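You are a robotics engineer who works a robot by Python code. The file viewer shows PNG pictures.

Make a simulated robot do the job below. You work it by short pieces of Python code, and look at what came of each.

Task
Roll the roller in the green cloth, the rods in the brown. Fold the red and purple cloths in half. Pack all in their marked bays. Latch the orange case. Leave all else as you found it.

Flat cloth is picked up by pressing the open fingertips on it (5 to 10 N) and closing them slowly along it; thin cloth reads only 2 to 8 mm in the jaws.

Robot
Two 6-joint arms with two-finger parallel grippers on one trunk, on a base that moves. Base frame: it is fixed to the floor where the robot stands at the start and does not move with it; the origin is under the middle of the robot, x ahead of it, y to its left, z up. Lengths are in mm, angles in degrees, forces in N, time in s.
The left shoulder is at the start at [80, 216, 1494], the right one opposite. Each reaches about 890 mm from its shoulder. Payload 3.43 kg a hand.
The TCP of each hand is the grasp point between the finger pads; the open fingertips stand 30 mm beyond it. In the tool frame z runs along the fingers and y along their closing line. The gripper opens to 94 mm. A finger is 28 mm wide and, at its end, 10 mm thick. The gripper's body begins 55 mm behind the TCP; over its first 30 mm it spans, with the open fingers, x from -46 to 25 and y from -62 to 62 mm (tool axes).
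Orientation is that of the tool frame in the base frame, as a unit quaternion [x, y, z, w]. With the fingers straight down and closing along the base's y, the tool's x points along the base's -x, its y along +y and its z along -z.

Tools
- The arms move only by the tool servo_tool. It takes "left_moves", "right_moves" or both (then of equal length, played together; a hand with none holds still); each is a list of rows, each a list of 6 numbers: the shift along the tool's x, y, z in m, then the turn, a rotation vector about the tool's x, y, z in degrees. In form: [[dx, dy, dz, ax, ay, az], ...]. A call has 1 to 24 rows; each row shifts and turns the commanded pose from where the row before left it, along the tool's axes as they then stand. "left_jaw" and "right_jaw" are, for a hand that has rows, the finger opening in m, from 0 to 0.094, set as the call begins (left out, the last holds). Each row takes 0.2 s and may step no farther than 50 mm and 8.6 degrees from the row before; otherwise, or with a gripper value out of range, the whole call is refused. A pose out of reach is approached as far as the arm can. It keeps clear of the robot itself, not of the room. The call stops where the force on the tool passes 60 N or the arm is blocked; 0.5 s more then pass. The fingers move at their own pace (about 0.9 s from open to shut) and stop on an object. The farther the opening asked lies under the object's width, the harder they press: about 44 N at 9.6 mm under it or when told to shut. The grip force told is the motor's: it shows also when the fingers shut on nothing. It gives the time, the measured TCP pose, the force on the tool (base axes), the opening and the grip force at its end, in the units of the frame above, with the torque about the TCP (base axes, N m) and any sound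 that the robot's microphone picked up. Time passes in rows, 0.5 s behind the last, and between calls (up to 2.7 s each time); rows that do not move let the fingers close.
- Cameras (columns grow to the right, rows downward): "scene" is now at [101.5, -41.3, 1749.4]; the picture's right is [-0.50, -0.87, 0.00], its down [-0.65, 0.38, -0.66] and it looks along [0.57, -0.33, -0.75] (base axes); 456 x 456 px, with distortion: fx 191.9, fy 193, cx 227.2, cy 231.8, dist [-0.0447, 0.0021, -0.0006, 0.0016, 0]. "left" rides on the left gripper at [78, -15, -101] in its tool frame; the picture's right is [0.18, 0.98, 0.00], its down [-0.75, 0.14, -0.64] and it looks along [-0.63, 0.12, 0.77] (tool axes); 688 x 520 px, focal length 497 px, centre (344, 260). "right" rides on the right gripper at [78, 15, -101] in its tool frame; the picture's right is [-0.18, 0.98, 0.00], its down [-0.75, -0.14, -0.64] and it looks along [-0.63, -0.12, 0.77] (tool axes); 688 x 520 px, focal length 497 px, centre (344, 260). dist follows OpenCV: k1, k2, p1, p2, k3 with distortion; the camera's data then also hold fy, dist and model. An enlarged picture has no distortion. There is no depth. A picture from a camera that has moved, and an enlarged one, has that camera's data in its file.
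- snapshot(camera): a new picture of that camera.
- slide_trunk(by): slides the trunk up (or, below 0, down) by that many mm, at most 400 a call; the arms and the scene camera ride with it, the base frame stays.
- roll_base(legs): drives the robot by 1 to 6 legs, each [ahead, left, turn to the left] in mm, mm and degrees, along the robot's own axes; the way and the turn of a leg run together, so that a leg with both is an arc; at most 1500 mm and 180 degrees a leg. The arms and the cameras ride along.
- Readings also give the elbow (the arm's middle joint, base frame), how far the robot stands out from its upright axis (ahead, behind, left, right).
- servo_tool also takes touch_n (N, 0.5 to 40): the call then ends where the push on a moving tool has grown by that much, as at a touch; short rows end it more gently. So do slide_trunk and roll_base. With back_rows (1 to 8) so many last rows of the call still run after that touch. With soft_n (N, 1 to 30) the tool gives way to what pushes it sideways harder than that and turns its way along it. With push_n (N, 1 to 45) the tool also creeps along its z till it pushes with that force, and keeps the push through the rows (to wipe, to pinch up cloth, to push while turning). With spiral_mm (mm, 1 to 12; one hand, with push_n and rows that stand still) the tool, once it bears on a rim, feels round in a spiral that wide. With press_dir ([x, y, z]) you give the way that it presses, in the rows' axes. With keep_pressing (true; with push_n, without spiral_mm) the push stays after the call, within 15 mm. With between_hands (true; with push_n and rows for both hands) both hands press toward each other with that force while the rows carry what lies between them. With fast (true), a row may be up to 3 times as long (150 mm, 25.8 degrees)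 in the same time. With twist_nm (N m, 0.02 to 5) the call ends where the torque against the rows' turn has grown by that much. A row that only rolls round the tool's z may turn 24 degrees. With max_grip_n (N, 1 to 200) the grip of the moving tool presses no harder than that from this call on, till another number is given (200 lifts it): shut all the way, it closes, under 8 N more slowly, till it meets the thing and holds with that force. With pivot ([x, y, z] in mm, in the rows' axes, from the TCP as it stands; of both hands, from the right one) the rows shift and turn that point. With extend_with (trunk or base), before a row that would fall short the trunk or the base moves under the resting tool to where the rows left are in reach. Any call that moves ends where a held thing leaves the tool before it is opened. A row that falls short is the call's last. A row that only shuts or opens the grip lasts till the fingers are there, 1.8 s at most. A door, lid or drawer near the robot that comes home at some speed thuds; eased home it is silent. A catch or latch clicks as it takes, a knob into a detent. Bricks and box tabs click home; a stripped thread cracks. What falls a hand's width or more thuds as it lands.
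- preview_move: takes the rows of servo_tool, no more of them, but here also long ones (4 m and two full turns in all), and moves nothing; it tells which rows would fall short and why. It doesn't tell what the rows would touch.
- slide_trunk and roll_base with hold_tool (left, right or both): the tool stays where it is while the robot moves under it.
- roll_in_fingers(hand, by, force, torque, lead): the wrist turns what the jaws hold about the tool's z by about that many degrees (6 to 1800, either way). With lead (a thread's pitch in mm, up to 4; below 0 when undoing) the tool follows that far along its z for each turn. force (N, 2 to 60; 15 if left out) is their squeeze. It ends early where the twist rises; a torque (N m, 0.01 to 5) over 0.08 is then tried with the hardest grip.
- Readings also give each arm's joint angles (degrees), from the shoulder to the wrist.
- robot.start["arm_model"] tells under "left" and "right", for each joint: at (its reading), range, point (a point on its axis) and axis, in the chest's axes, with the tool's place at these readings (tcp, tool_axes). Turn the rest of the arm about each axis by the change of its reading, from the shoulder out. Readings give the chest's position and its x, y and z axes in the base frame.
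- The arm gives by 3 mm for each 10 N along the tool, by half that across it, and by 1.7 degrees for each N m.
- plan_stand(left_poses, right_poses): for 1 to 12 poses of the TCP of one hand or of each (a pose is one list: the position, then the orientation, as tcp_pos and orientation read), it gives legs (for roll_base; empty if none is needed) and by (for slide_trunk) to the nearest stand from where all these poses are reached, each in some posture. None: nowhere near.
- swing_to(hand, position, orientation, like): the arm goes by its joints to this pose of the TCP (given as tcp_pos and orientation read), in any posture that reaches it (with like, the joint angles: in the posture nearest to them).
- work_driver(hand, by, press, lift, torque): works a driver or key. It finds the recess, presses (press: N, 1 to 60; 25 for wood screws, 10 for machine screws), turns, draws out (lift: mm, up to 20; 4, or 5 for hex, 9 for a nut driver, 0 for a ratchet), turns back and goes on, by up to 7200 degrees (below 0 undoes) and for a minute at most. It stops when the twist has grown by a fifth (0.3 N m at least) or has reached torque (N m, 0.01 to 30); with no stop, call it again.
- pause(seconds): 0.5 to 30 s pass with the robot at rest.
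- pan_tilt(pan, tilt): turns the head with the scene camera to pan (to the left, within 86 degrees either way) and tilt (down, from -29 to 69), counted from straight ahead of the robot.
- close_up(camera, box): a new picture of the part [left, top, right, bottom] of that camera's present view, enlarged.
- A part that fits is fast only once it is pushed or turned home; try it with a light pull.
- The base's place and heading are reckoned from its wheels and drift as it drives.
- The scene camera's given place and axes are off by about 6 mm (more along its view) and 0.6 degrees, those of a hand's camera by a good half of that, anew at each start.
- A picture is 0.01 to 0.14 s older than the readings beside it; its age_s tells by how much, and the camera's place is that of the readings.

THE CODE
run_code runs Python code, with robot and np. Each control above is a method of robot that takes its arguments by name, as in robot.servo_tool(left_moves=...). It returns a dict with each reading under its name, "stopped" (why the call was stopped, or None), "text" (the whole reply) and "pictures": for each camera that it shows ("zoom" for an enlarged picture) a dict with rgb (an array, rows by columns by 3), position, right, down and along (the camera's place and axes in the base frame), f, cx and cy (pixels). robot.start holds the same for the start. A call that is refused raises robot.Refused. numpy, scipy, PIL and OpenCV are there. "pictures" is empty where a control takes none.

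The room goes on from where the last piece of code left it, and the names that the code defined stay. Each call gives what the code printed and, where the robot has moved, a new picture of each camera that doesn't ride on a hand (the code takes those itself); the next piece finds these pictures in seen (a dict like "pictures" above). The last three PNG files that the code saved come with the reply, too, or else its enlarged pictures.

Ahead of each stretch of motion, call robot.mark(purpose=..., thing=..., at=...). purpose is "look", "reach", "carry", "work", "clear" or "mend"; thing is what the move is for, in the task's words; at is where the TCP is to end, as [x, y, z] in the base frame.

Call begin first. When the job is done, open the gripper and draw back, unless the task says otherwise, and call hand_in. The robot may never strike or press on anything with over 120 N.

Request:
begin()

```text
The code runs in /workdir/runs/start0.
time_s: 0.0
left_tcp_pos: [528.9, -57.3, 1087.1]
left_orientation: [0.0, 1.0, 0.0, 0.0]
left_force: [0.0, 0.0, 0.0]
left_torque: [0.0, 0.0, 0.0]
left_grip_width: 94.0
left_grip_force: 0.0
left_joint angles: [-31.3, 31.0, 0.0, 82.1, 0.0, -113.0, 31.3]
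left_elbow: [266.0, 102.0, 1202.0]
right_tcp_pos: [390.6, -523.8, 1042.9]
right_orientation: [0.0, 1.0, 0.0, 0.0]
right_force: [0.0, 0.0, 0.0]
right_torque: [0.0, 0.0, 0.0]
right_grip_width: 94.0
right_grip_force: 0.0
right_joint angles: [44.8, 15.4, 0.0, 98.4, 0.0, -113.7, -44.7]
right_elbow: [173.0, -308.0, 1154.0]
trunk travel left (down, up): [-825.0, 15.0]
robot x, y, heading: [0.5, -3.0, 0.2]
stands out: [580.0, 330.0, 310.0, 590.0]
chest position: [0.3, -0.2, 1493.8]
chest axes: [[1.0, 0.0, -0.0002], [0.0, 1.0, 0.0001], [0.0002, -0.0001, 1.0]]
head pan, tilt: [-30.0, 48.7]
at 0 s; pictures: scene
```

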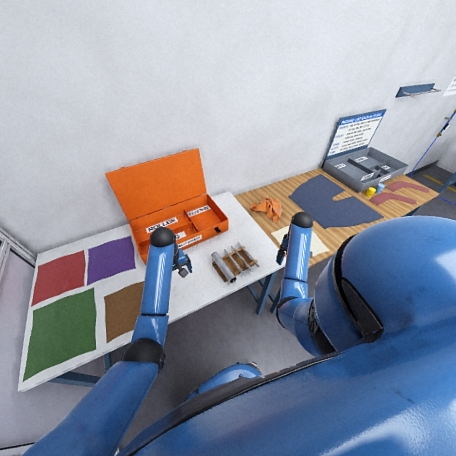

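```python
import numpy as np, cv2
from PIL import Image
print(robot.start.keys())
for k,v in robot.start.items():
    if k not in ('pictures',): print(k, v)
p=robot.start['pictures']['scene']
print({k:v for k,v in p.items() if k!='rgb'})
r=robot.close_up(camera='scene',box=[90,130,250,290])
print(r['text'])
z=r['pictures']['zoom']; print({k:v for k,v in z.items() if k!='rgb'}, z['rgb'].shape)
r=robot.close_up(camera='scene',box=[0,220,180,400])
r=robot.close_up(camera='scene',box=[190,220,280,310])
```

```text
dict_keys(['stopped', 'text', 'time_s', 'left_tcp_pos', 'left_orientation', 'left_force', 'left_torque', 'left_grip_width', 'left_grip_force', 'left_joint angles', 'left_elbow', 'right_tcp_pos', 'right_orientation', 'right_force', 'right_torque', 'right_grip_width', 'right_grip_force', 'right_joint angles', 'right_elbow', 'trunk travel left (down, up)', 'robot x, y, heading', 'stands out', 'chest position', 'chest axes', 'head pan, tilt', 'pictures', 'arm_model'])
stopped None
text time_s: 0.0
left_tcp_pos: [528.9, -57.3, 1087.1]
left_orientation: [0.0, 1.0, 0.0, 0.0]
left_force: [0.0, 0.0, 0.0]
left_torque: [0.0, 0.0, 0.0]
left_grip_width: 94.0
left_grip_force: 0.0
left_joint angles: [-31.3, 31.0, 0.0, 82.1, 0.0, -113.0, 31.3]
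left_elbow: [266.0, 102.0, 1202.0]
right_tcp_pos: [390.6, -523.8, 1042.9]
right_orientation: [0.0, 1.0, 0.0, 0.0]
right_force: [0.0, 0.0, 0.0]
right_torque: [0.0, 0.0, 0.0]
right_grip_width: 94.0
right_grip_force: 0.0
right_joint angles: [44.8, 15.4, 0.0, 98.4, 0.0, -113.7, -44.7]
right_elbow: [173.0, -308.0, 1154.0]
trunk travel left (down, up): [-825.0, 15.0]
robot x, y, heading: [0.5, -3.0, 0.2]
stands out: [580.0, 330.0, 310.0, 590.0]
chest position: [0.3, -0.2, 1493.8]
chest axes: [[1.0, 0.0, -0.0002], [0.0, 1.0, 0.0001], [0.0002, -0.0001, 1.0]]
head pan, tilt: [-30.0, 48.7]
time_s 0.0
left_tcp_pos [528.9, -57.3, 1087.1]
left_orientation [0.0, 1.0, 0.0, 0.0]
left_force [0.0, 0.0, 0.0]
left_torque [0.0, 0.0, 0.0]
left_grip_width 94.0
left_grip_force 0.0
left_joint angles [-31.3, 31.0, 0.0, 82.1, 0.0, -113.0, 31.3]
left_elbow [266.0, 102.0, 1202.0]
right_tcp_pos [390.6, -523.8, 1042.9]
right_orientation [0.0, 1.0, 0.0, 0.0]
right_force [0.0, 0.0, 0.0]
right_torque [0.0, 0.0, 0.0]
right_grip_width 94.0
right_grip_force 0.0
right_joint angles [44.8, 15.4, 0.0, 98.4, 0.0, -113.7, -44.7]
right_elbow [173.0, -308.0, 1154.0]
trunk travel left (down, up) [-825.0, 15.0]
robot x, y, heading [0.5, -3.0, 0.2]
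stands out [580.0, 330.0, 310.0, 590.0]
chest position [0.3, -0.2, 1493.8]
chest axes [[1.0, 0.0, -0.0002], [0.0, 1.0, 0.0001], [0.0002, -0.0001, 1.0]]
head pan, tilt [-30.0, 48.7]
arm_model {'left': {'at': [-31.3, 30.97, 0.0, 82.05, 0.0, -112.99, 31.32], 'range': [[-107.0, 107.0], [-66.0, 124.0], [0.0, 0.0], [2.0, 147.0], [-164.0, 164.0], [-115.0, 115.0], [-172.0, 172.0]], 'point': [[79.6, 215.8, 102.1], [79.7, 215.8, 0.2], [127.5, 186.7, -93.0], [266.2, 102.4, -291.5], [358.5, 46.3, -285.7], [528.3, -57.0, -201.2], [528.4, -57.0, -271.2]], 'axis': [[-0.0002, 0.0001, 1.0], [-0.5195, -0.8544, 0.0], [0.0, 0.0, 0.0], [-0.5195, -0.8544, 0.0], [-0.7863, 0.4781, -0.3914], [-0.5195, -0.8545, 0.0], [-0.0007, 0.0004, 1.0]], 'slides': [False, False, False, False, False, False, False], 'tcp': [528.5, -57.0, -406.2], 'tool_axes': [[-1.0, -0.0004, -0.0007], [-0.0004, 1.0, -0.0004], [0.0007, -0.0004, -1.0]]}, 'right': {'at': [44.78, 15.35, 0.0, 98.39, 0.0, -113.72, -44.75], 'range': [[-107.0, 107.0], [-66.0, 124.0], [0.0, 0.0], [2.0, 147.0], [-164.0, 164.0], [-115.0, 115.0], [-172.0, 172.0]], 'point': [[79.6, -215.4, 102.1], [79.7, -215.4, 0.3], [100.1, -235.7, -104.6], [173.2, -308.2, -339.4], [249.8, -384.2, -332.4], [390.1, -523.4, -245.4], [390.1, -523.5, -315.4]], 'axis': [[0.0002, -0.0001, -1.0], [-0.7044, -0.7098, -0.0001], [0.0, 0.0, 0.0], [-0.7044, -0.7098, -0.0001], [0.6497, -0.6447, 0.4028], [-0.7044, -0.7098, 0.0], [0.0004, -0.0004, -1.0]], 'slides': [False, False, False, False, False, False, False], 'tcp': [390.2, -523.5, -450.4], 'tool_axes': [[-1.0, 0.0006, -0.0004], [0.0006, 1.0, -0.0004], [0.0004, -0.0004, -1.0]]}}
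{'position': array([ 101.5,  -41.3, 1749.4]), 'right': array([-0.5005, -0.8657,  0.    ]), 'down': array([-0.6504,  0.376 , -0.66  ]), 'along': array([ 0.5714, -0.3304, -0.7512]), 'f': 191.9, 'cx': 227.2, 'cy': 231.8, 'fy': 193.0, 'dist': array([-0.0447,  0.0021, -0.0006,  0.0016,  0.    ]), 'model': 'radial', 'age_s': 0.037}
2.75 times; it has an f, cx and cy of its own
{'position': array([ 101.5,  -41.3, 1749.4]), 'right': array([-0.5005, -0.8657,  0.    ]), 'down': array([-0.6504,  0.376 , -0.66  ]), 'along': array([ 0.5714, -0.3304, -0.7512]), 'f': 527.5, 'cx': 392.8, 'cy': 290.2, 'age_s': 0.037} (456, 456, 3)
at 0 s; pictures: 002_zoom.png, 003_zoom.png, 004_zoom.png
```

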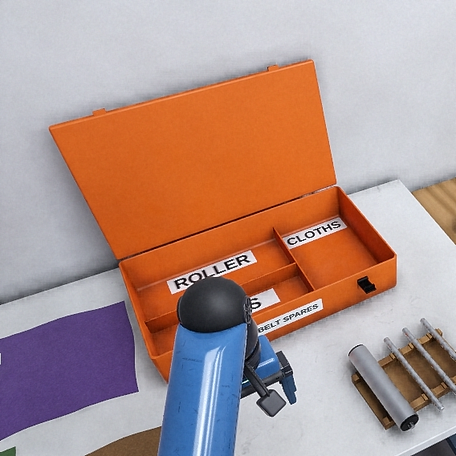

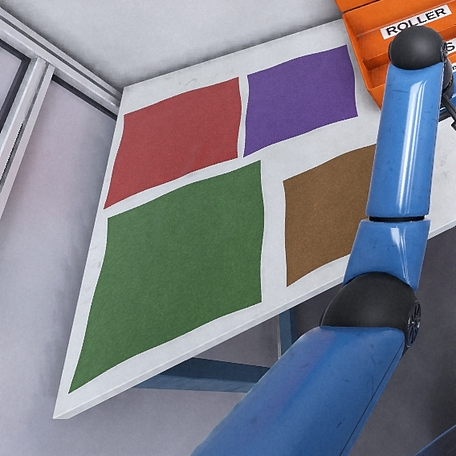

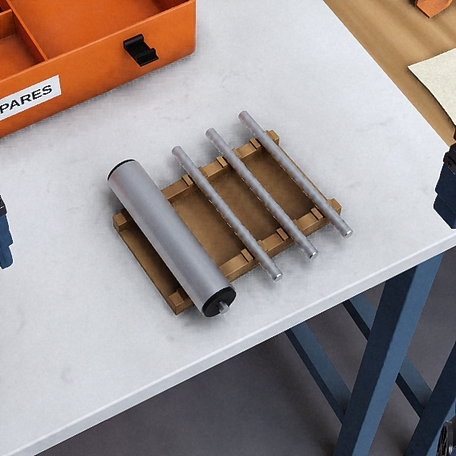

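```python
import pickle, os
PICS={}
def snap(cam,name=None):
    r=robot.snapshot(camera=cam)
    p=r['pictures'][cam]
    if name: PICS[name]=p
    return p
def save(p,fn,scale=1):
    im=Image.fromarray(p['rgb'] if isinstance(p,dict) else p)
    if scale!=1: im=im.resize((int(im.width*scale),int(im.height*scale)),Image.LANCZOS)
    im.save(fn)
PICS['s0']=robot.start['pictures']['scene']
l=snap('left','l0'); rr=snap('right','r0')
print({k:v for k,v in l.items() if k!='rgb'})
print({k:v for k,v in rr.items() if k!='rgb'})
save(l,'l0.png',1.5); save(rr,'r0.png',1.5); save(PICS['s0'],'s0.png',2.5)
```

```text
{'position': array([ 451. ,  -72. , 1187.6]), 'right': array([-1.840e-01,  9.829e-01, -4.000e-04]), 'down': array([0.7533, 0.1412, 0.6424]), 'along': array([ 0.6315,  0.1178, -0.7664]), 'f': 496.7, 'cx': 344.0, 'cy': 260.0, 'age_s': 0.041}
{'position': array([ 312.9, -510.5, 1144.1]), 'right': array([ 1.850e-01,  9.827e-01, -3.000e-04]), 'down': array([ 0.7533, -0.1416,  0.6423]), 'along': array([ 0.6312, -0.119 , -0.7665]), 'f': 496.7, 'cx': 344.0, 'cy': 260.0, 'age_s': 0.036}
at 0 s; pictures: l0.png, r0.png, s0.png
```

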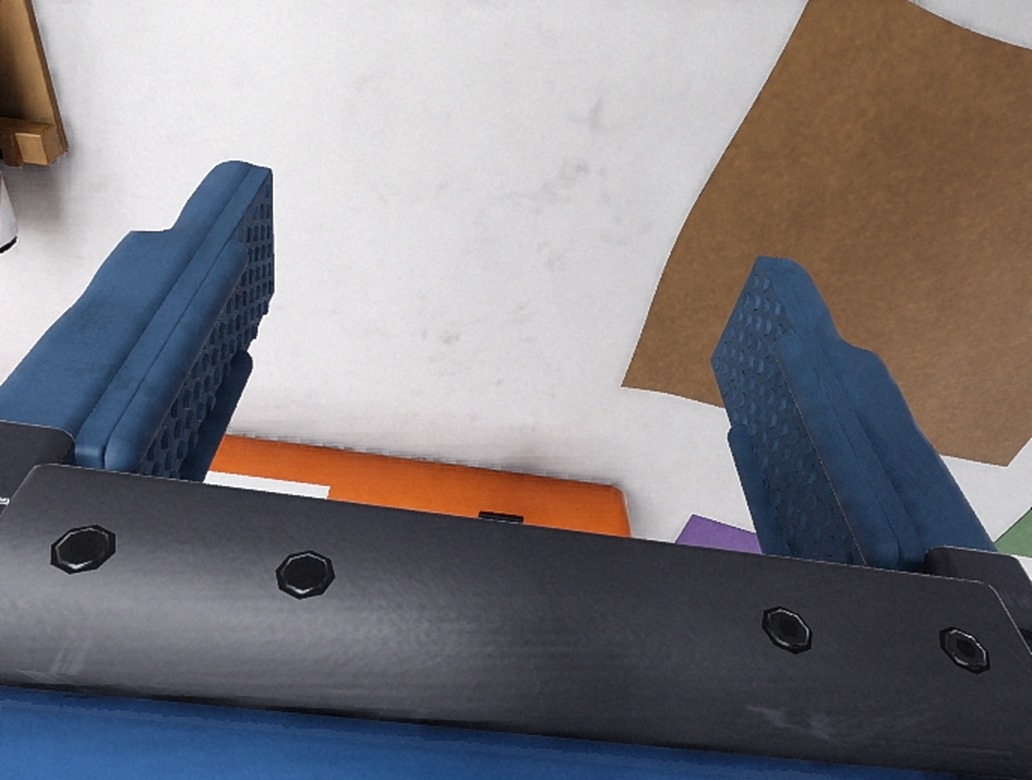

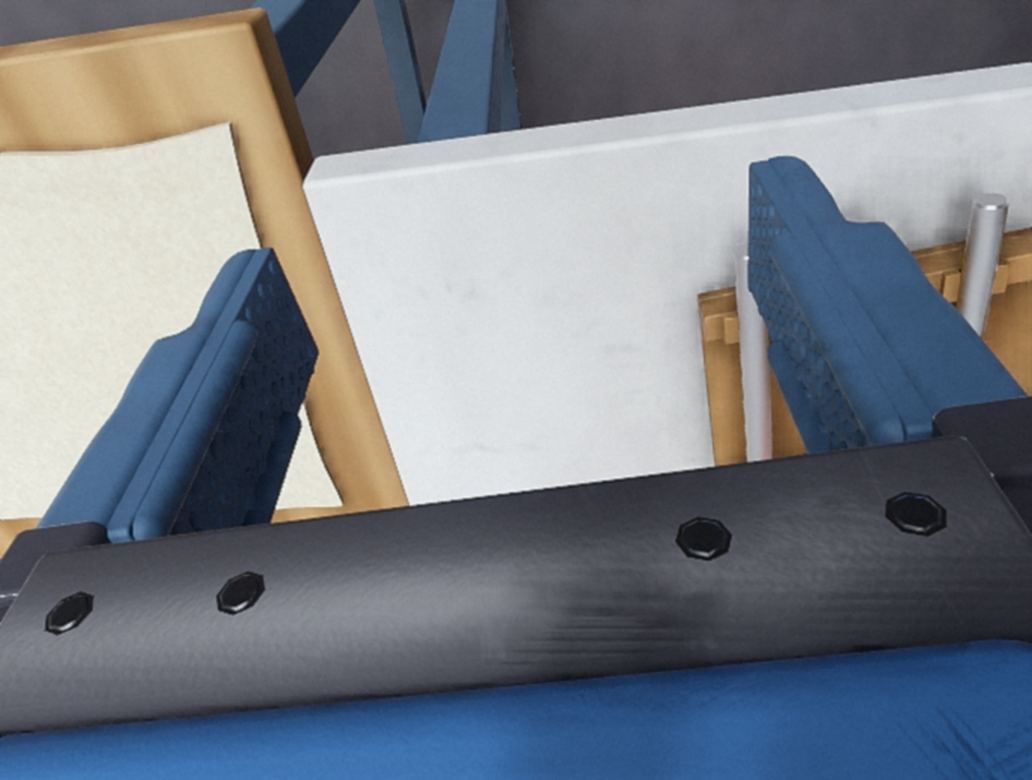

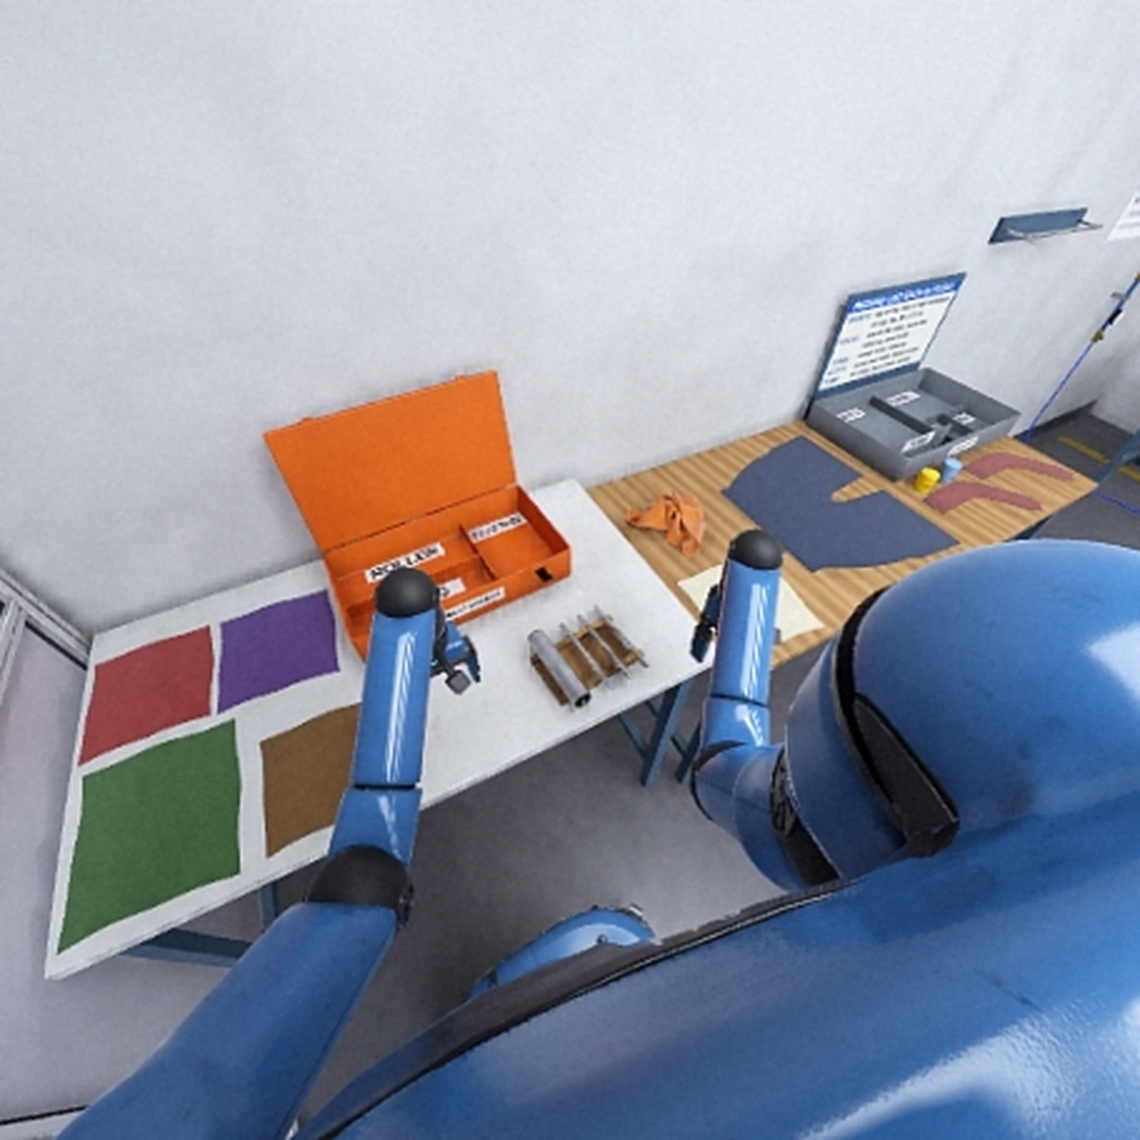

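```python
def ray(p,u,v):
    fx=p['f']; fy=p.get('fy',fx)
    if 'dist' in p and p.get('dist') is not None:
        K=np.array([[fx,0,p['cx']],[0,fy,p['cy']],[0,0,1.]])
        x,y=cv2.undistortPointsIter(np.array([[[u,v]]],float),K,np.array(p['dist'],float),None,None,(cv2.TERM_CRITERIA_COUNT|cv2.TERM_CRITERIA_EPS,100,1e-9))[0,0]
    else:
        x=(u-p['cx'])/fx; y=(v-p['cy'])/fy
    d=np.array(p['along'])+x*np.array(p['right'])+y*np.array(p['down'])
    return np.array(p['position'],float), d/np.linalg.norm(d)
def onz(p,u,v,z):
    o,d=ray(p,u,v); return o+d*(z-o[2])/d[2]
def tri(*obs):
    A=np.zeros((3,3)); b=np.zeros(3); rs=[]
    for p,u,v in obs:
        o,d=ray(p,u,v); M=np.eye(3)-np.outer(d,d); A+=M; b+=M@o; rs.append((o,d))
    X=np.linalg.solve(A,b)
    return X,[round(float(np.linalg.norm(np.cross(X-o,d))),1) for o,d in rs]
def proj(p,X):
    X=np.asarray(X,float); D=X-np.array(p['position'])
    z=D@np.array(p['along']); x=(D@np.array(p['right']))/z; y=(D@np.array(p['down']))/z
    if 'dist' in p and p.get('dist') is not None:
        k1,k2,p1,p2,k3=p['dist']; r2=x*x+y*y; f=1+k1*r2+k2*r2*r2+k3*r2**3
        x,y=x*f+2*p1*x*y+p2*(r2+2*x*x), y*f+p1*(r2+2*y*y)+2*p2*x*y
    u=p['f']*x+p['cx']; v=p.get('fy',p['f'])*y+p['cy']
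    u=np.where(z>0,u,-1e4); v=np.where(z>0,v,-1e4)
    return np.stack([u,v],-1)
def zoom(cam,box,name=None):
    p=robot.close_up(camera=cam,box=[int(b) for b in box])['pictures']['zoom']
    if name: PICS[name]=p
    return p
z1=zoom('scene',[215,220,295,300],'z1'); save(z1,'z1.png',2)
z2=zoom('scene',[90,270,170,350],'z2'); save(z2,'z2.png',2)
z3=zoom('scene',[160,180,240,260],'z3'); save(z3,'z3.png',2)
```

```text
at 0 s; pictures: z1.png, z2.png, z3.png
```

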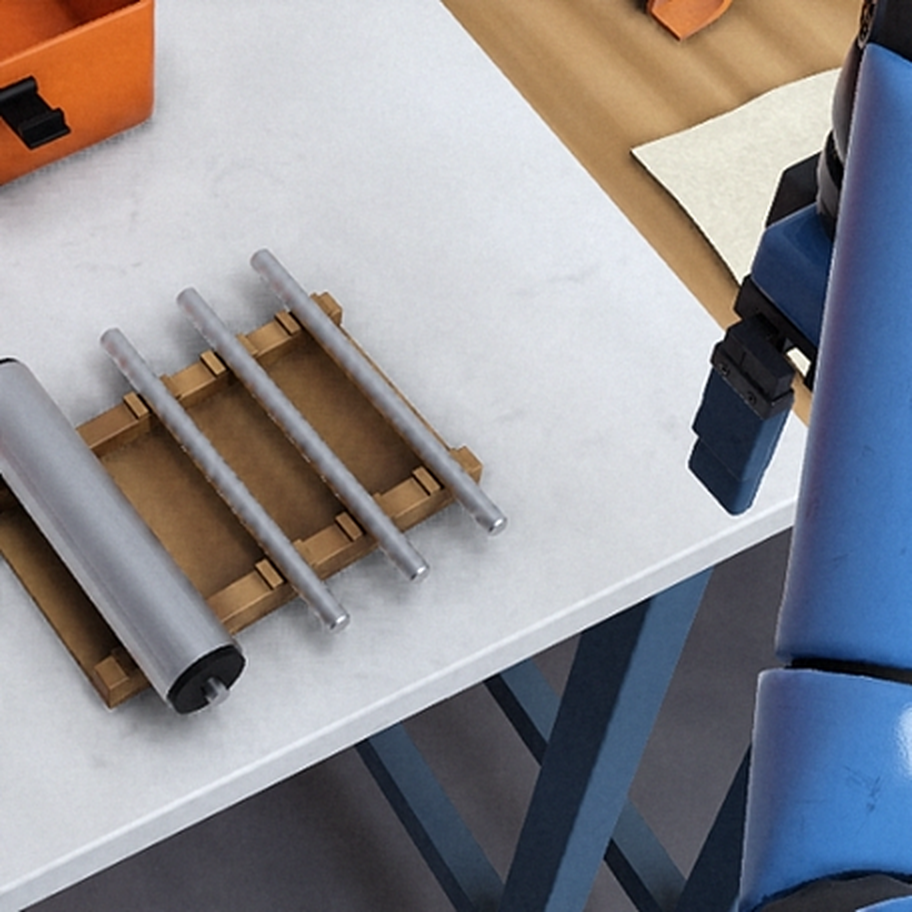

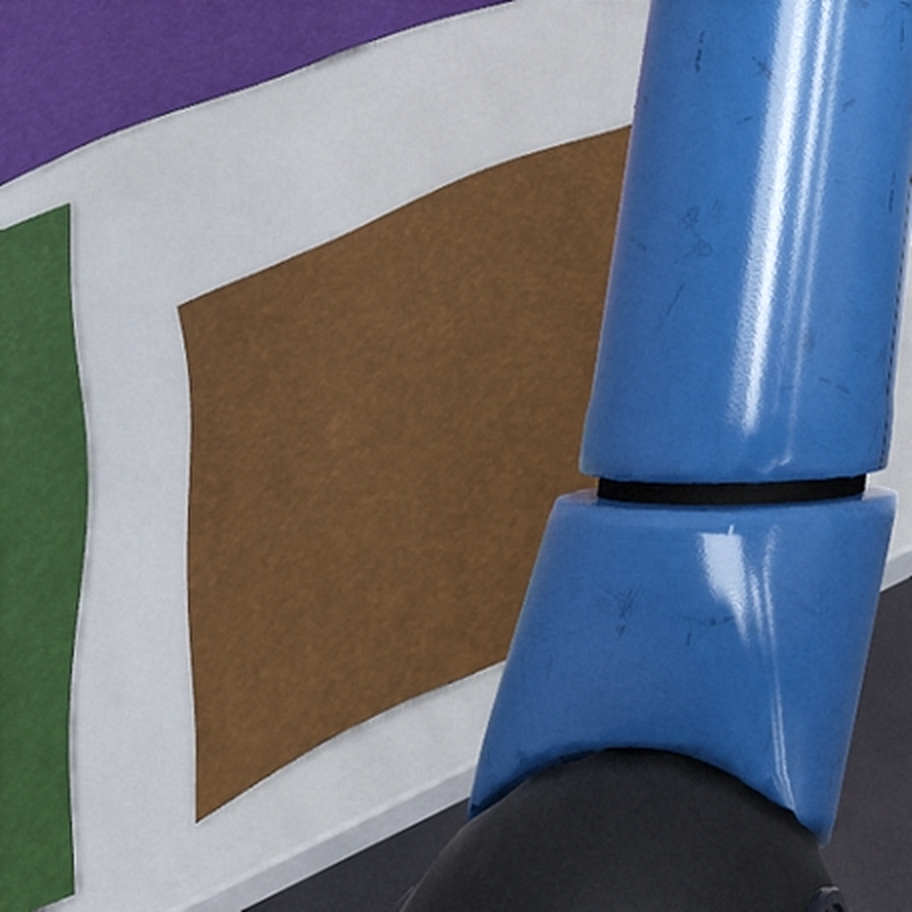

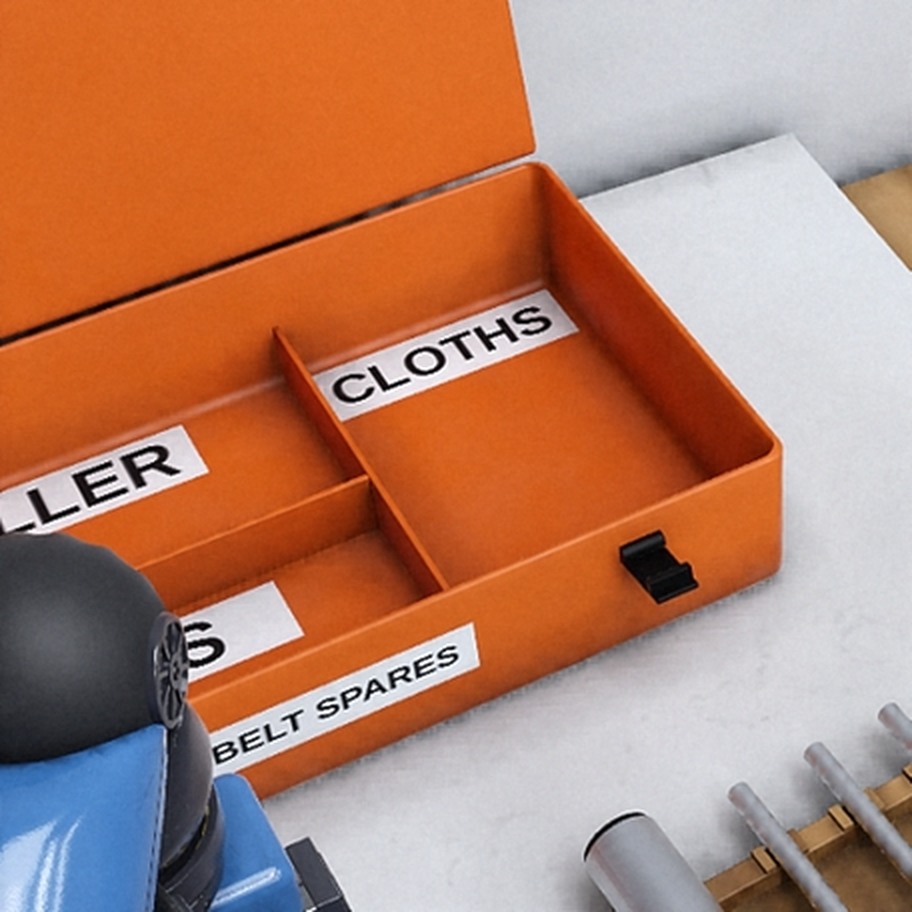

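```python
l0=PICS['l0']; r0=PICS['r0']; s0=PICS['s0']
print('brown',tri((z2,178/2,306/2),(l0,1006/1.5,465/1.5)))
print('cream',tri((z1,631/2,150/2),(r0,343/1.5,506/1.5)))
print('rod',tri((z1,421/2,573/2),(r0,990/1.5,201/1.5)))
print('purple',tri((s0,340/2.5,671/2.5),(l0,694/1.5,515/1.5)))
def topview(p,z,x0,x1,y0,y1,s=1.0,grid=50):
    # image up = +x, image left = +y
    H=int((x1-x0)*s); W=int((y1-y0)*s)
    xs=x1-(np.arange(H)+0.5)/s; ys=y1-(np.arange(W)+0.5)/s
    X,Y=np.meshgrid(xs,ys,indexing='ij')
    uv=proj(p,np.stack([X,Y,np.full_like(X,z)],-1)).astype(np.float32)
    im=cv2.remap(p['rgb'],uv[...,0],uv[...,1],cv2.INTER_CUBIC)
    if grid:
        ov=im.copy()
        for x in range(int(np.ceil(x0/grid)*grid),int(x1)+1,grid):
            r=int((x1-x)*s); cv2.line(ov,(0,r),(W,r),(0,255,255),1)
        for y in range(int(np.ceil(y0/grid)*grid),int(y1)+1,grid):
            c=int((y1-y)*s); cv2.line(ov,(c,0),(c,H),(0,255,255),1)
        im=cv2.addWeighted(ov,0.35,im,0.65,0)
        for x in range(int(np.ceil(x0/grid)*grid),int(x1)+1,grid):
            r=int((x1-x)*s); cv2.putText(im,str(x),(2,r-2),0,0.4,(255,0,0),1)
        for y in range(int(np.ceil(y0/grid)*grid),int(y1)+1,grid):
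            c=int((y1-y)*s); cv2.putText(im,str(y),(c+1,12),0,0.35,(255,0,0),1)
    return im
```

```text
brown (array([728.29327211, 301.3448519 , 849.43146102]), [4.1, 4.1])
cream (array([ 665.51062121, -694.43294197,  810.19650213]), [1.0, 1.0])
rod (array([ 447.64105259, -382.55409065,  925.20468896]), [3.0, 3.0])
purple (array([806.13092036, 119.08999487, 855.2332588 ]), [4.3, 4.3])
at 0 s; pictures: none, as the robot has not moved
```

```python
za=zoom('right',[440,80,688,330],'za'); save(za,'za.png',1.5)
zb=zoom('left',[0,0,200,200],'zb'); save(zb,'zb.png',1.5)
save(topview(s0,870,300,1150,-700,750,0.9),'top.png')
```

```text
at 0 s; pictures: za.png, zb.png, top.png
```

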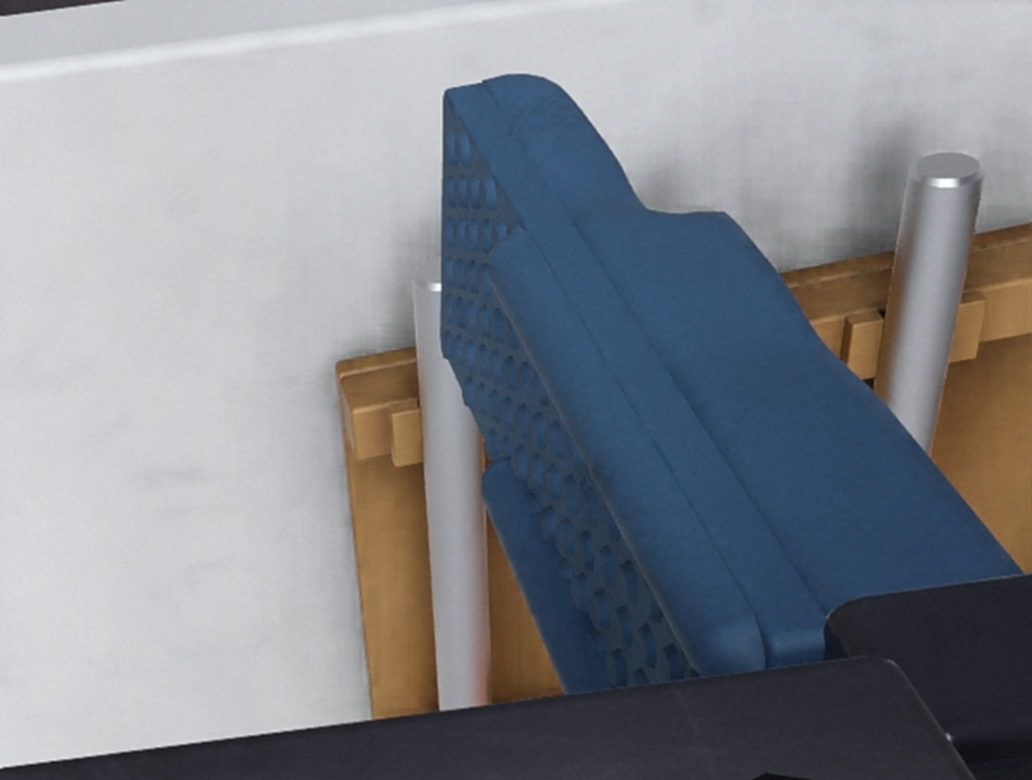

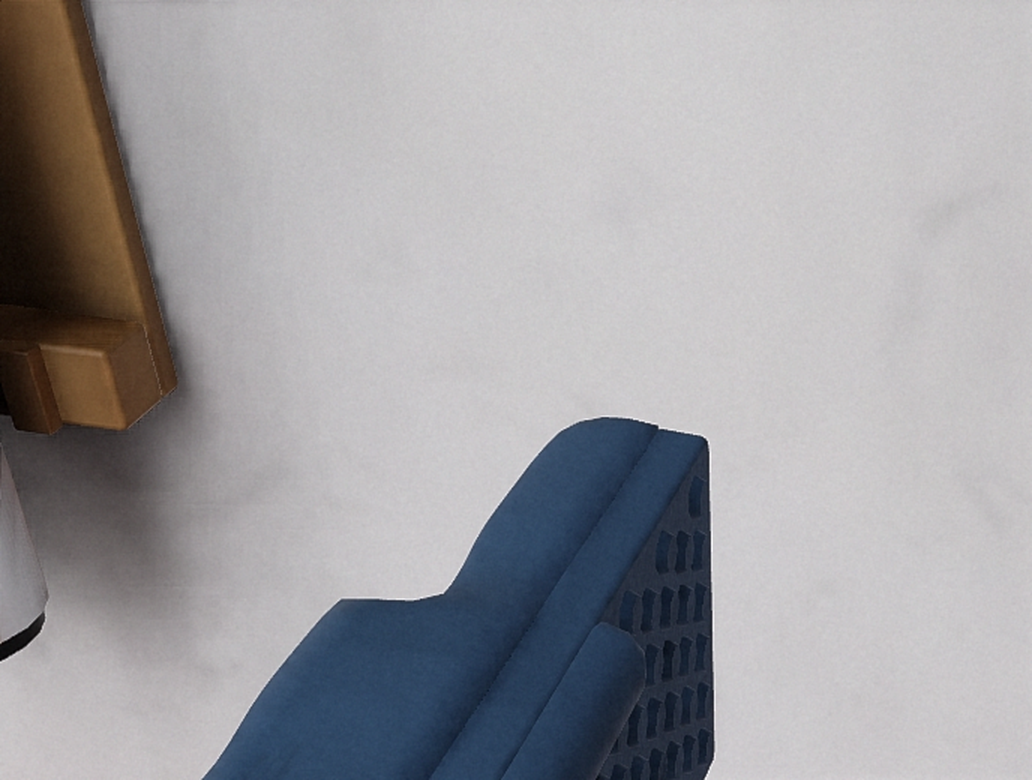

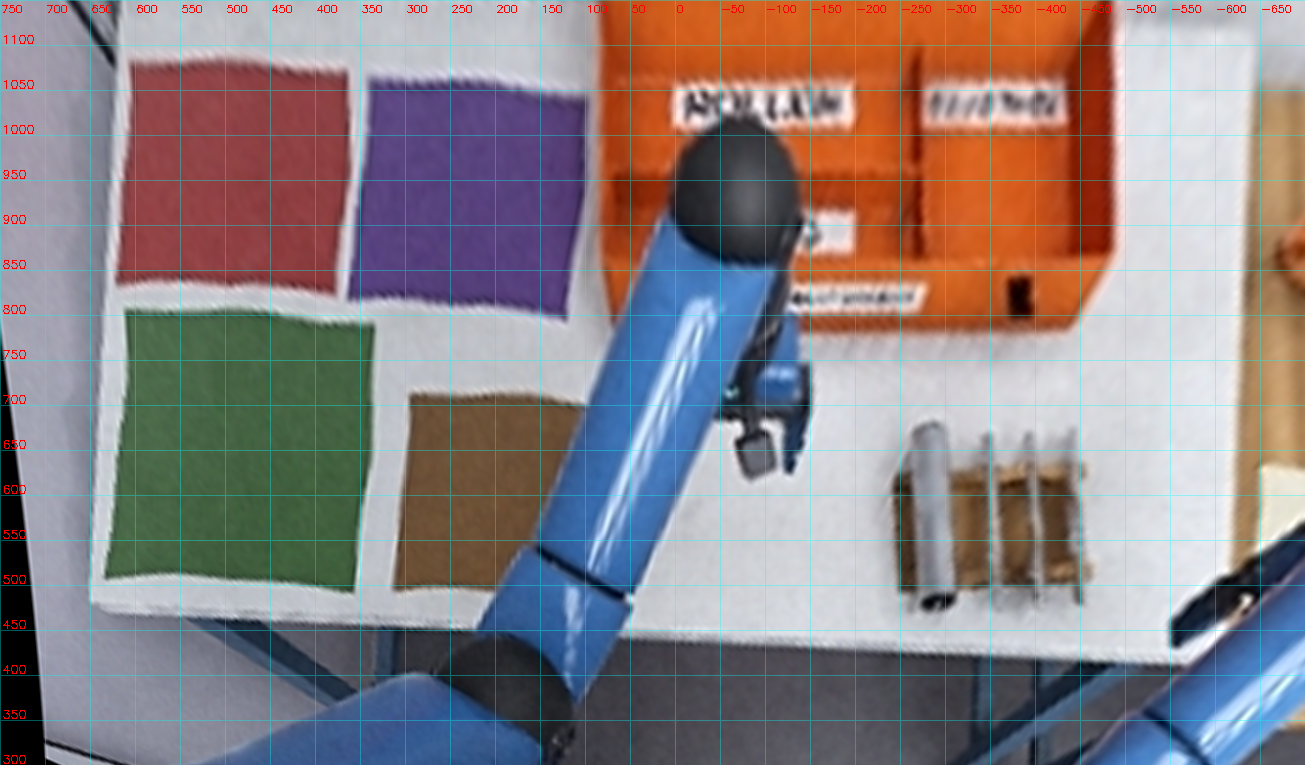

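```python
from scipy.spatial.transform import Rotation as Rot
def draw(p,pts,fn,scale=2,col=(255,0,0)):
    im=cv2.resize(p['rgb'],None,fx=scale,fy=scale,interpolation=cv2.INTER_CUBIC)
    for X in pts:
        u,v=proj(p,X); cv2.circle(im,(int(round((u+0.5)*scale-0.5)),int(round((v+0.5)*scale-0.5))),3,col,-1)
    Image.fromarray(im).save(fn)
def tips(tcp,R=None,w=94):
    R=Rot.from_quat([0,1,0,0]).as_matrix() if R is None else R
    return [np.array(tcp)+R@np.array([sx*14,sy*(w/2+t),30]) for sx in(-1,1) for sy in(-1,1) for t in (0,10)]
z4=zoom('scene',[160,235,236,311],'z4')
draw(z1,tips([390.6,-523.8,1042.9]),'d1.png')
draw(z4,tips([528.9,-57.3,1087.1]),'d2.png')
draw(l0,tips([528.9,-57.3,1087.1]),'d3.png',1.5)
```

```text
at 0 s; pictures: d1.png, d2.png, d3.png
```

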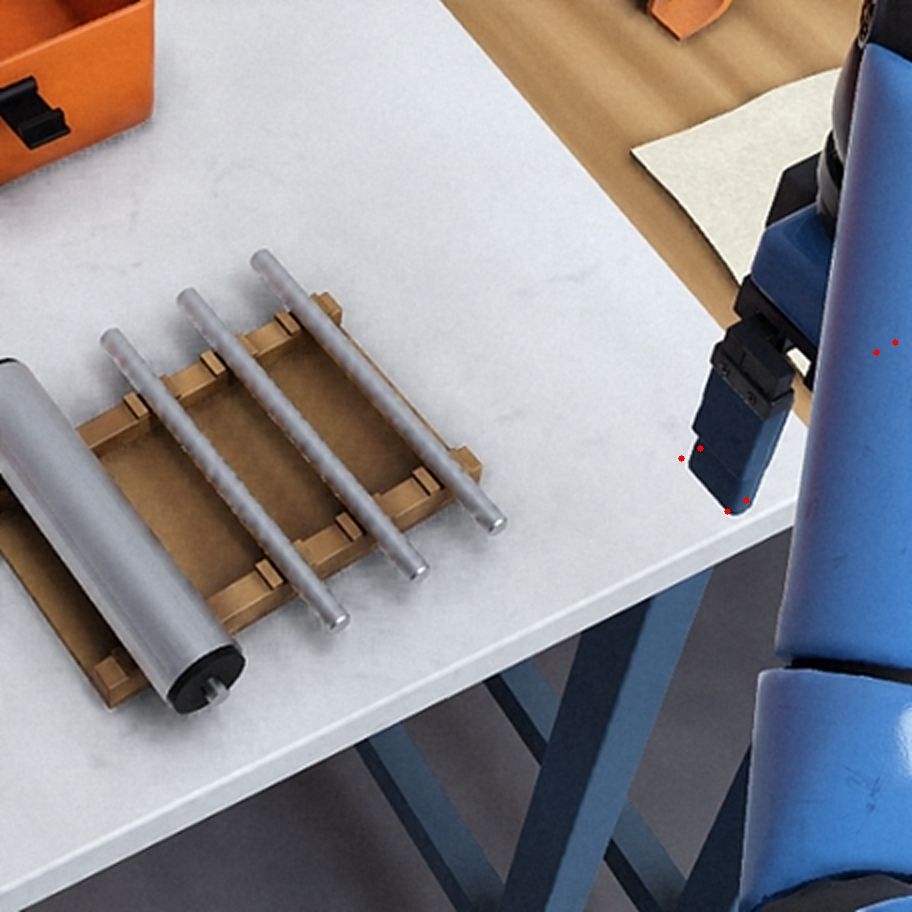

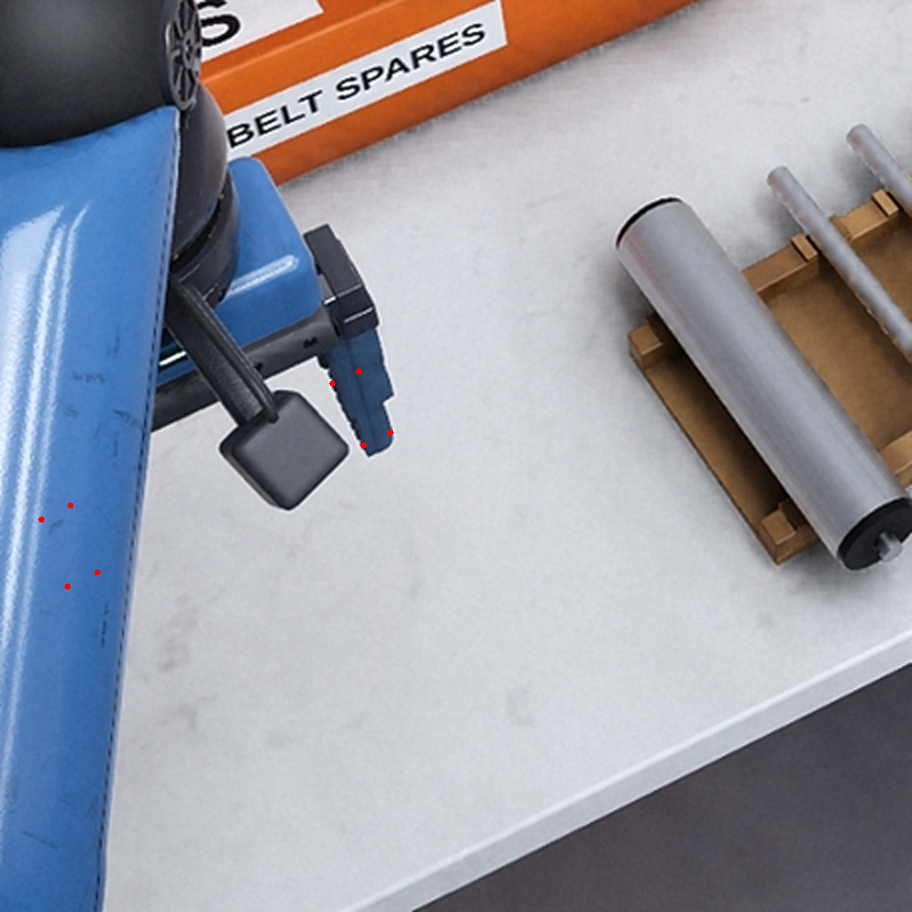

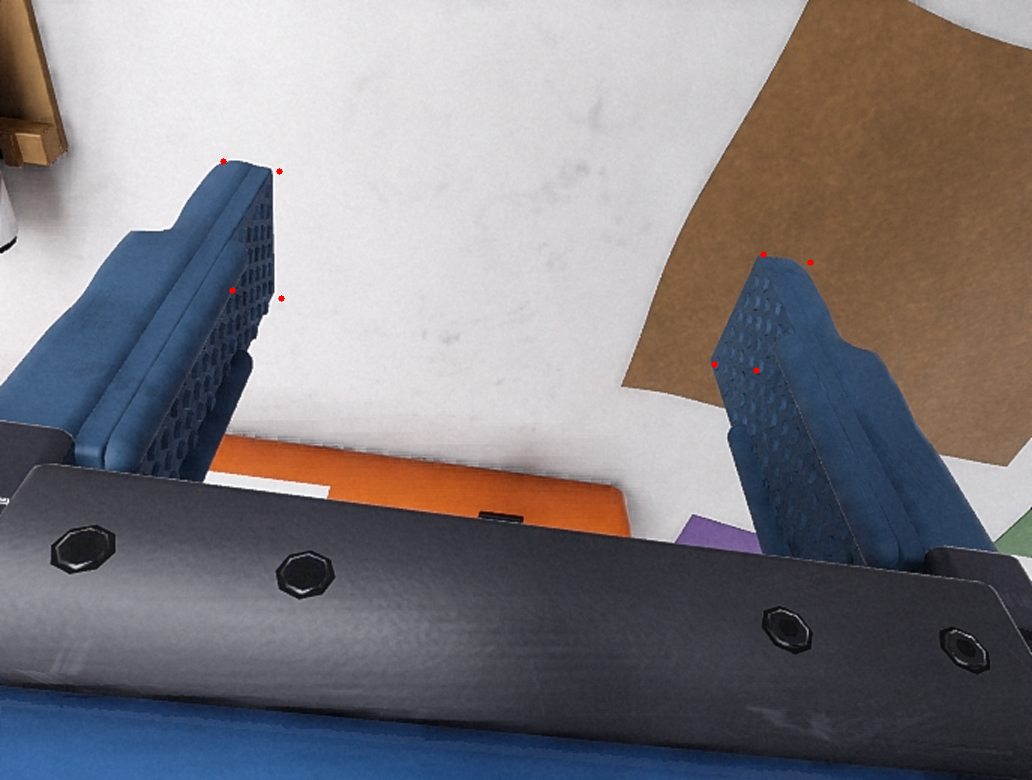

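```python
print('rack FL',tri((z4,629/2,352/2),(zb,177/1.5,385/1.5)))
print('rack NR',tri((z1,481/2,478/2),(za,337/1.5,367/1.5)))
print('rod mid',tri((z1,421/2,573/2),(za,948/1.5,166/1.5)))
print('rod R',tri((z1,498/2,526/2),(za,440/1.5,273/1.5)))
print('stain',tri((z4,175/2,655/2),(l0,578/1.5,170/1.5)))
for z in (850,870,890,900):
    print(z,'edge scene',onz(z1,400/2,722/2,z).round(),onz(z1,700/2,553/2,z).round(),'edge r0',onz(r0,700/1.5,137/1.5,z).round(),onz(r0,1000/1.5,99/1.5,z).round(), 'side', onz(z1,600/2,187/2,z).round(), onz(r0,400/1.5,478/1.5,z).round())
ims=[]
for z in (860,880,900):
    a=topview(z4,z,420,800,-300,150,1.0); b=topview(l0,z,420,800,-300,150,1.0)
    ims.append(np.vstack([a,b]))
save(np.hstack(ims),'cmp.png')
```

```text
rack FL (array([ 616.54495764, -245.44930329,  860.89533589]), [1.1, 1.1])
rack NR (array([ 505.83145264, -464.29702462,  862.35380599]), [0.5, 0.5])
rod mid (array([ 447.28321431, -382.33921817,  925.58695834]), [3.1, 3.1])
rod R (array([ 473.55678847, -447.27964664,  881.34406477]), [1.7, 1.7])
stain (array([591.83118278, -16.1358887 , 842.07653684]), [1.7, 1.7])
850 edge scene [ 426. -363.  850.] [ 425. -535.  850.] edge r0 [ 439. -459.  850.] [ 445. -344.  850.] side [ 628. -634.  850.] [ 607. -633.  850.]
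870 edge scene [ 418. -356.  870.] [ 418. -524.  870.] edge r0 [ 430. -463.  870.] [ 436. -356.  870.] side [ 617. -621.  870.] [ 587. -625.  870.]
890 edge scene [ 411. -349.  890.] [ 411. -513.  890.] edge r0 [ 422. -466.  890.] [ 427. -367.  890.] side [ 605. -608.  890.] [ 567. -617.  890.]
900 edge scene [ 408. -346.  900.] [ 407. -508.  900.] edge r0 [ 417. -468.  900.] [ 423. -373.  900.] side [ 599. -601.  900.] [ 557. -613.  900.]
at 0 s; pictures: cmp.png
```

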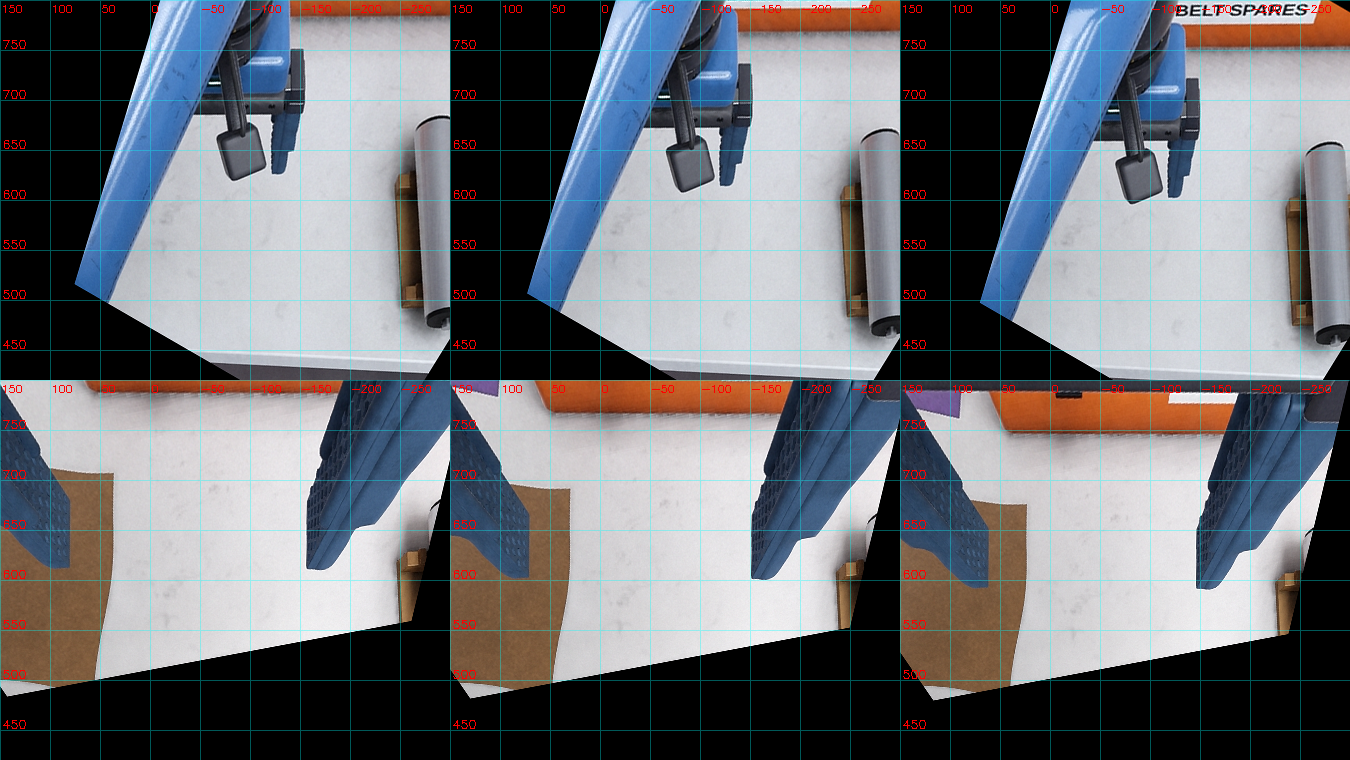

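```python
AM=robot.start['arm_model']
def fk(hand,q):
    m=AM[hand]; T=np.eye(4); pts=[]
    for i in range(7):
        ax=np.array(m['axis'][i],float); pt=np.array(m['point'][i],float)
        pts.append((T@np.r_[pt,1])[:3])
        if np.linalg.norm(ax)<0.5: continue
        R=Rot.from_rotvec(ax/np.linalg.norm(ax)*np.radians(q[i]-m['at'][i])).as_matrix()
        A=np.eye(4); A[:3,:3]=R; A[:3,3]=pt-R@pt; T=T@A
    return (T@np.r_[m['tcp'],1])[:3], T[:3,:3]@np.array(m['tool_axes']).T, pts
from scipy.optimize import least_squares
def ik(hand,p,R,chest,q0=None,yaw=0):
    m=AM[hand]; idx=[0,1,3,4,5,6]
    lo=np.array([m['range'][i][0] for i in idx]); hi=np.array([m['range'][i][1] for i in idx])
    q0=np.array(m['at'] if q0 is None else q0,float)
    C=Rot.from_euler('z',yaw,degrees=True).as_matrix()
    pl=C.T@(np.array(p,float)-np.array(chest,float)); Rl=C.T@R
    def f(x):
        q=np.zeros(7); q[idx]=x; P,RR,_=fk(hand,q)
        return np.r_[P-pl, 200*Rot.from_matrix(RR@Rl.T).as_rotvec()]
    s=least_squares(f,np.clip(q0[idx],lo+1e-3,hi-1e-3),bounds=(lo,hi))
    q=np.zeros(7); q[idx]=s.x
    pts=[C@a+np.array(chest) for a in fk(hand,q)[2]]
    return q,float(np.linalg.norm(s.fun)),pts
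R0=Rot.from_quat([0,1,0,0]).as_matrix()
def Rz(a): return Rot.from_euler('z',a,degrees=True).as_matrix()
def Ry(a): return Rot.from_euler('y',a,degrees=True).as_matrix()
def Rx(a): return Rot.from_euler('x',a,degrees=True).as_matrix()
np.set_printoptions(suppress=True,precision=1,linewidth=160)
for cz in (1494,1400,1300,1200):
    ok=[]
    for x in range(200,860,20):
        q,e,pts=ik('right',[x,-216,882],R0,[0,0,cz])
        if e<1: ok.append((x,int(pts[3][2])))
    print(cz,ok[0],ok[-1],min(o[1] for o in ok))
a=zoom('scene',[150,270,310,430]); save(a,'a.png',2)
b=zoom('scene',[95,140,235,280],'case0'); save(b,'b.png',2)
print(onz(s0,250,364,200),onz(s0,250,364,300),onz(s0,215,372,300), onz(s0,258,312,0), onz(s0,273,311,0))
```

```text
1494 (200, 1180) (620, 1236) 1129
1400 (200, 1095) (680, 1190) 1035
1300 (580, 992) (720, 1133) 992
1200 (680, 988) (740, 1071) 988
[ 171.7 -259.9  200. ] [ 167.2 -245.8  300. ] [240.7 -32.8 300. ] [ 472.  -573.3    0. ] [ 411.  -694.9    0. ]
at 0 s; pictures: a.png, b.png
```

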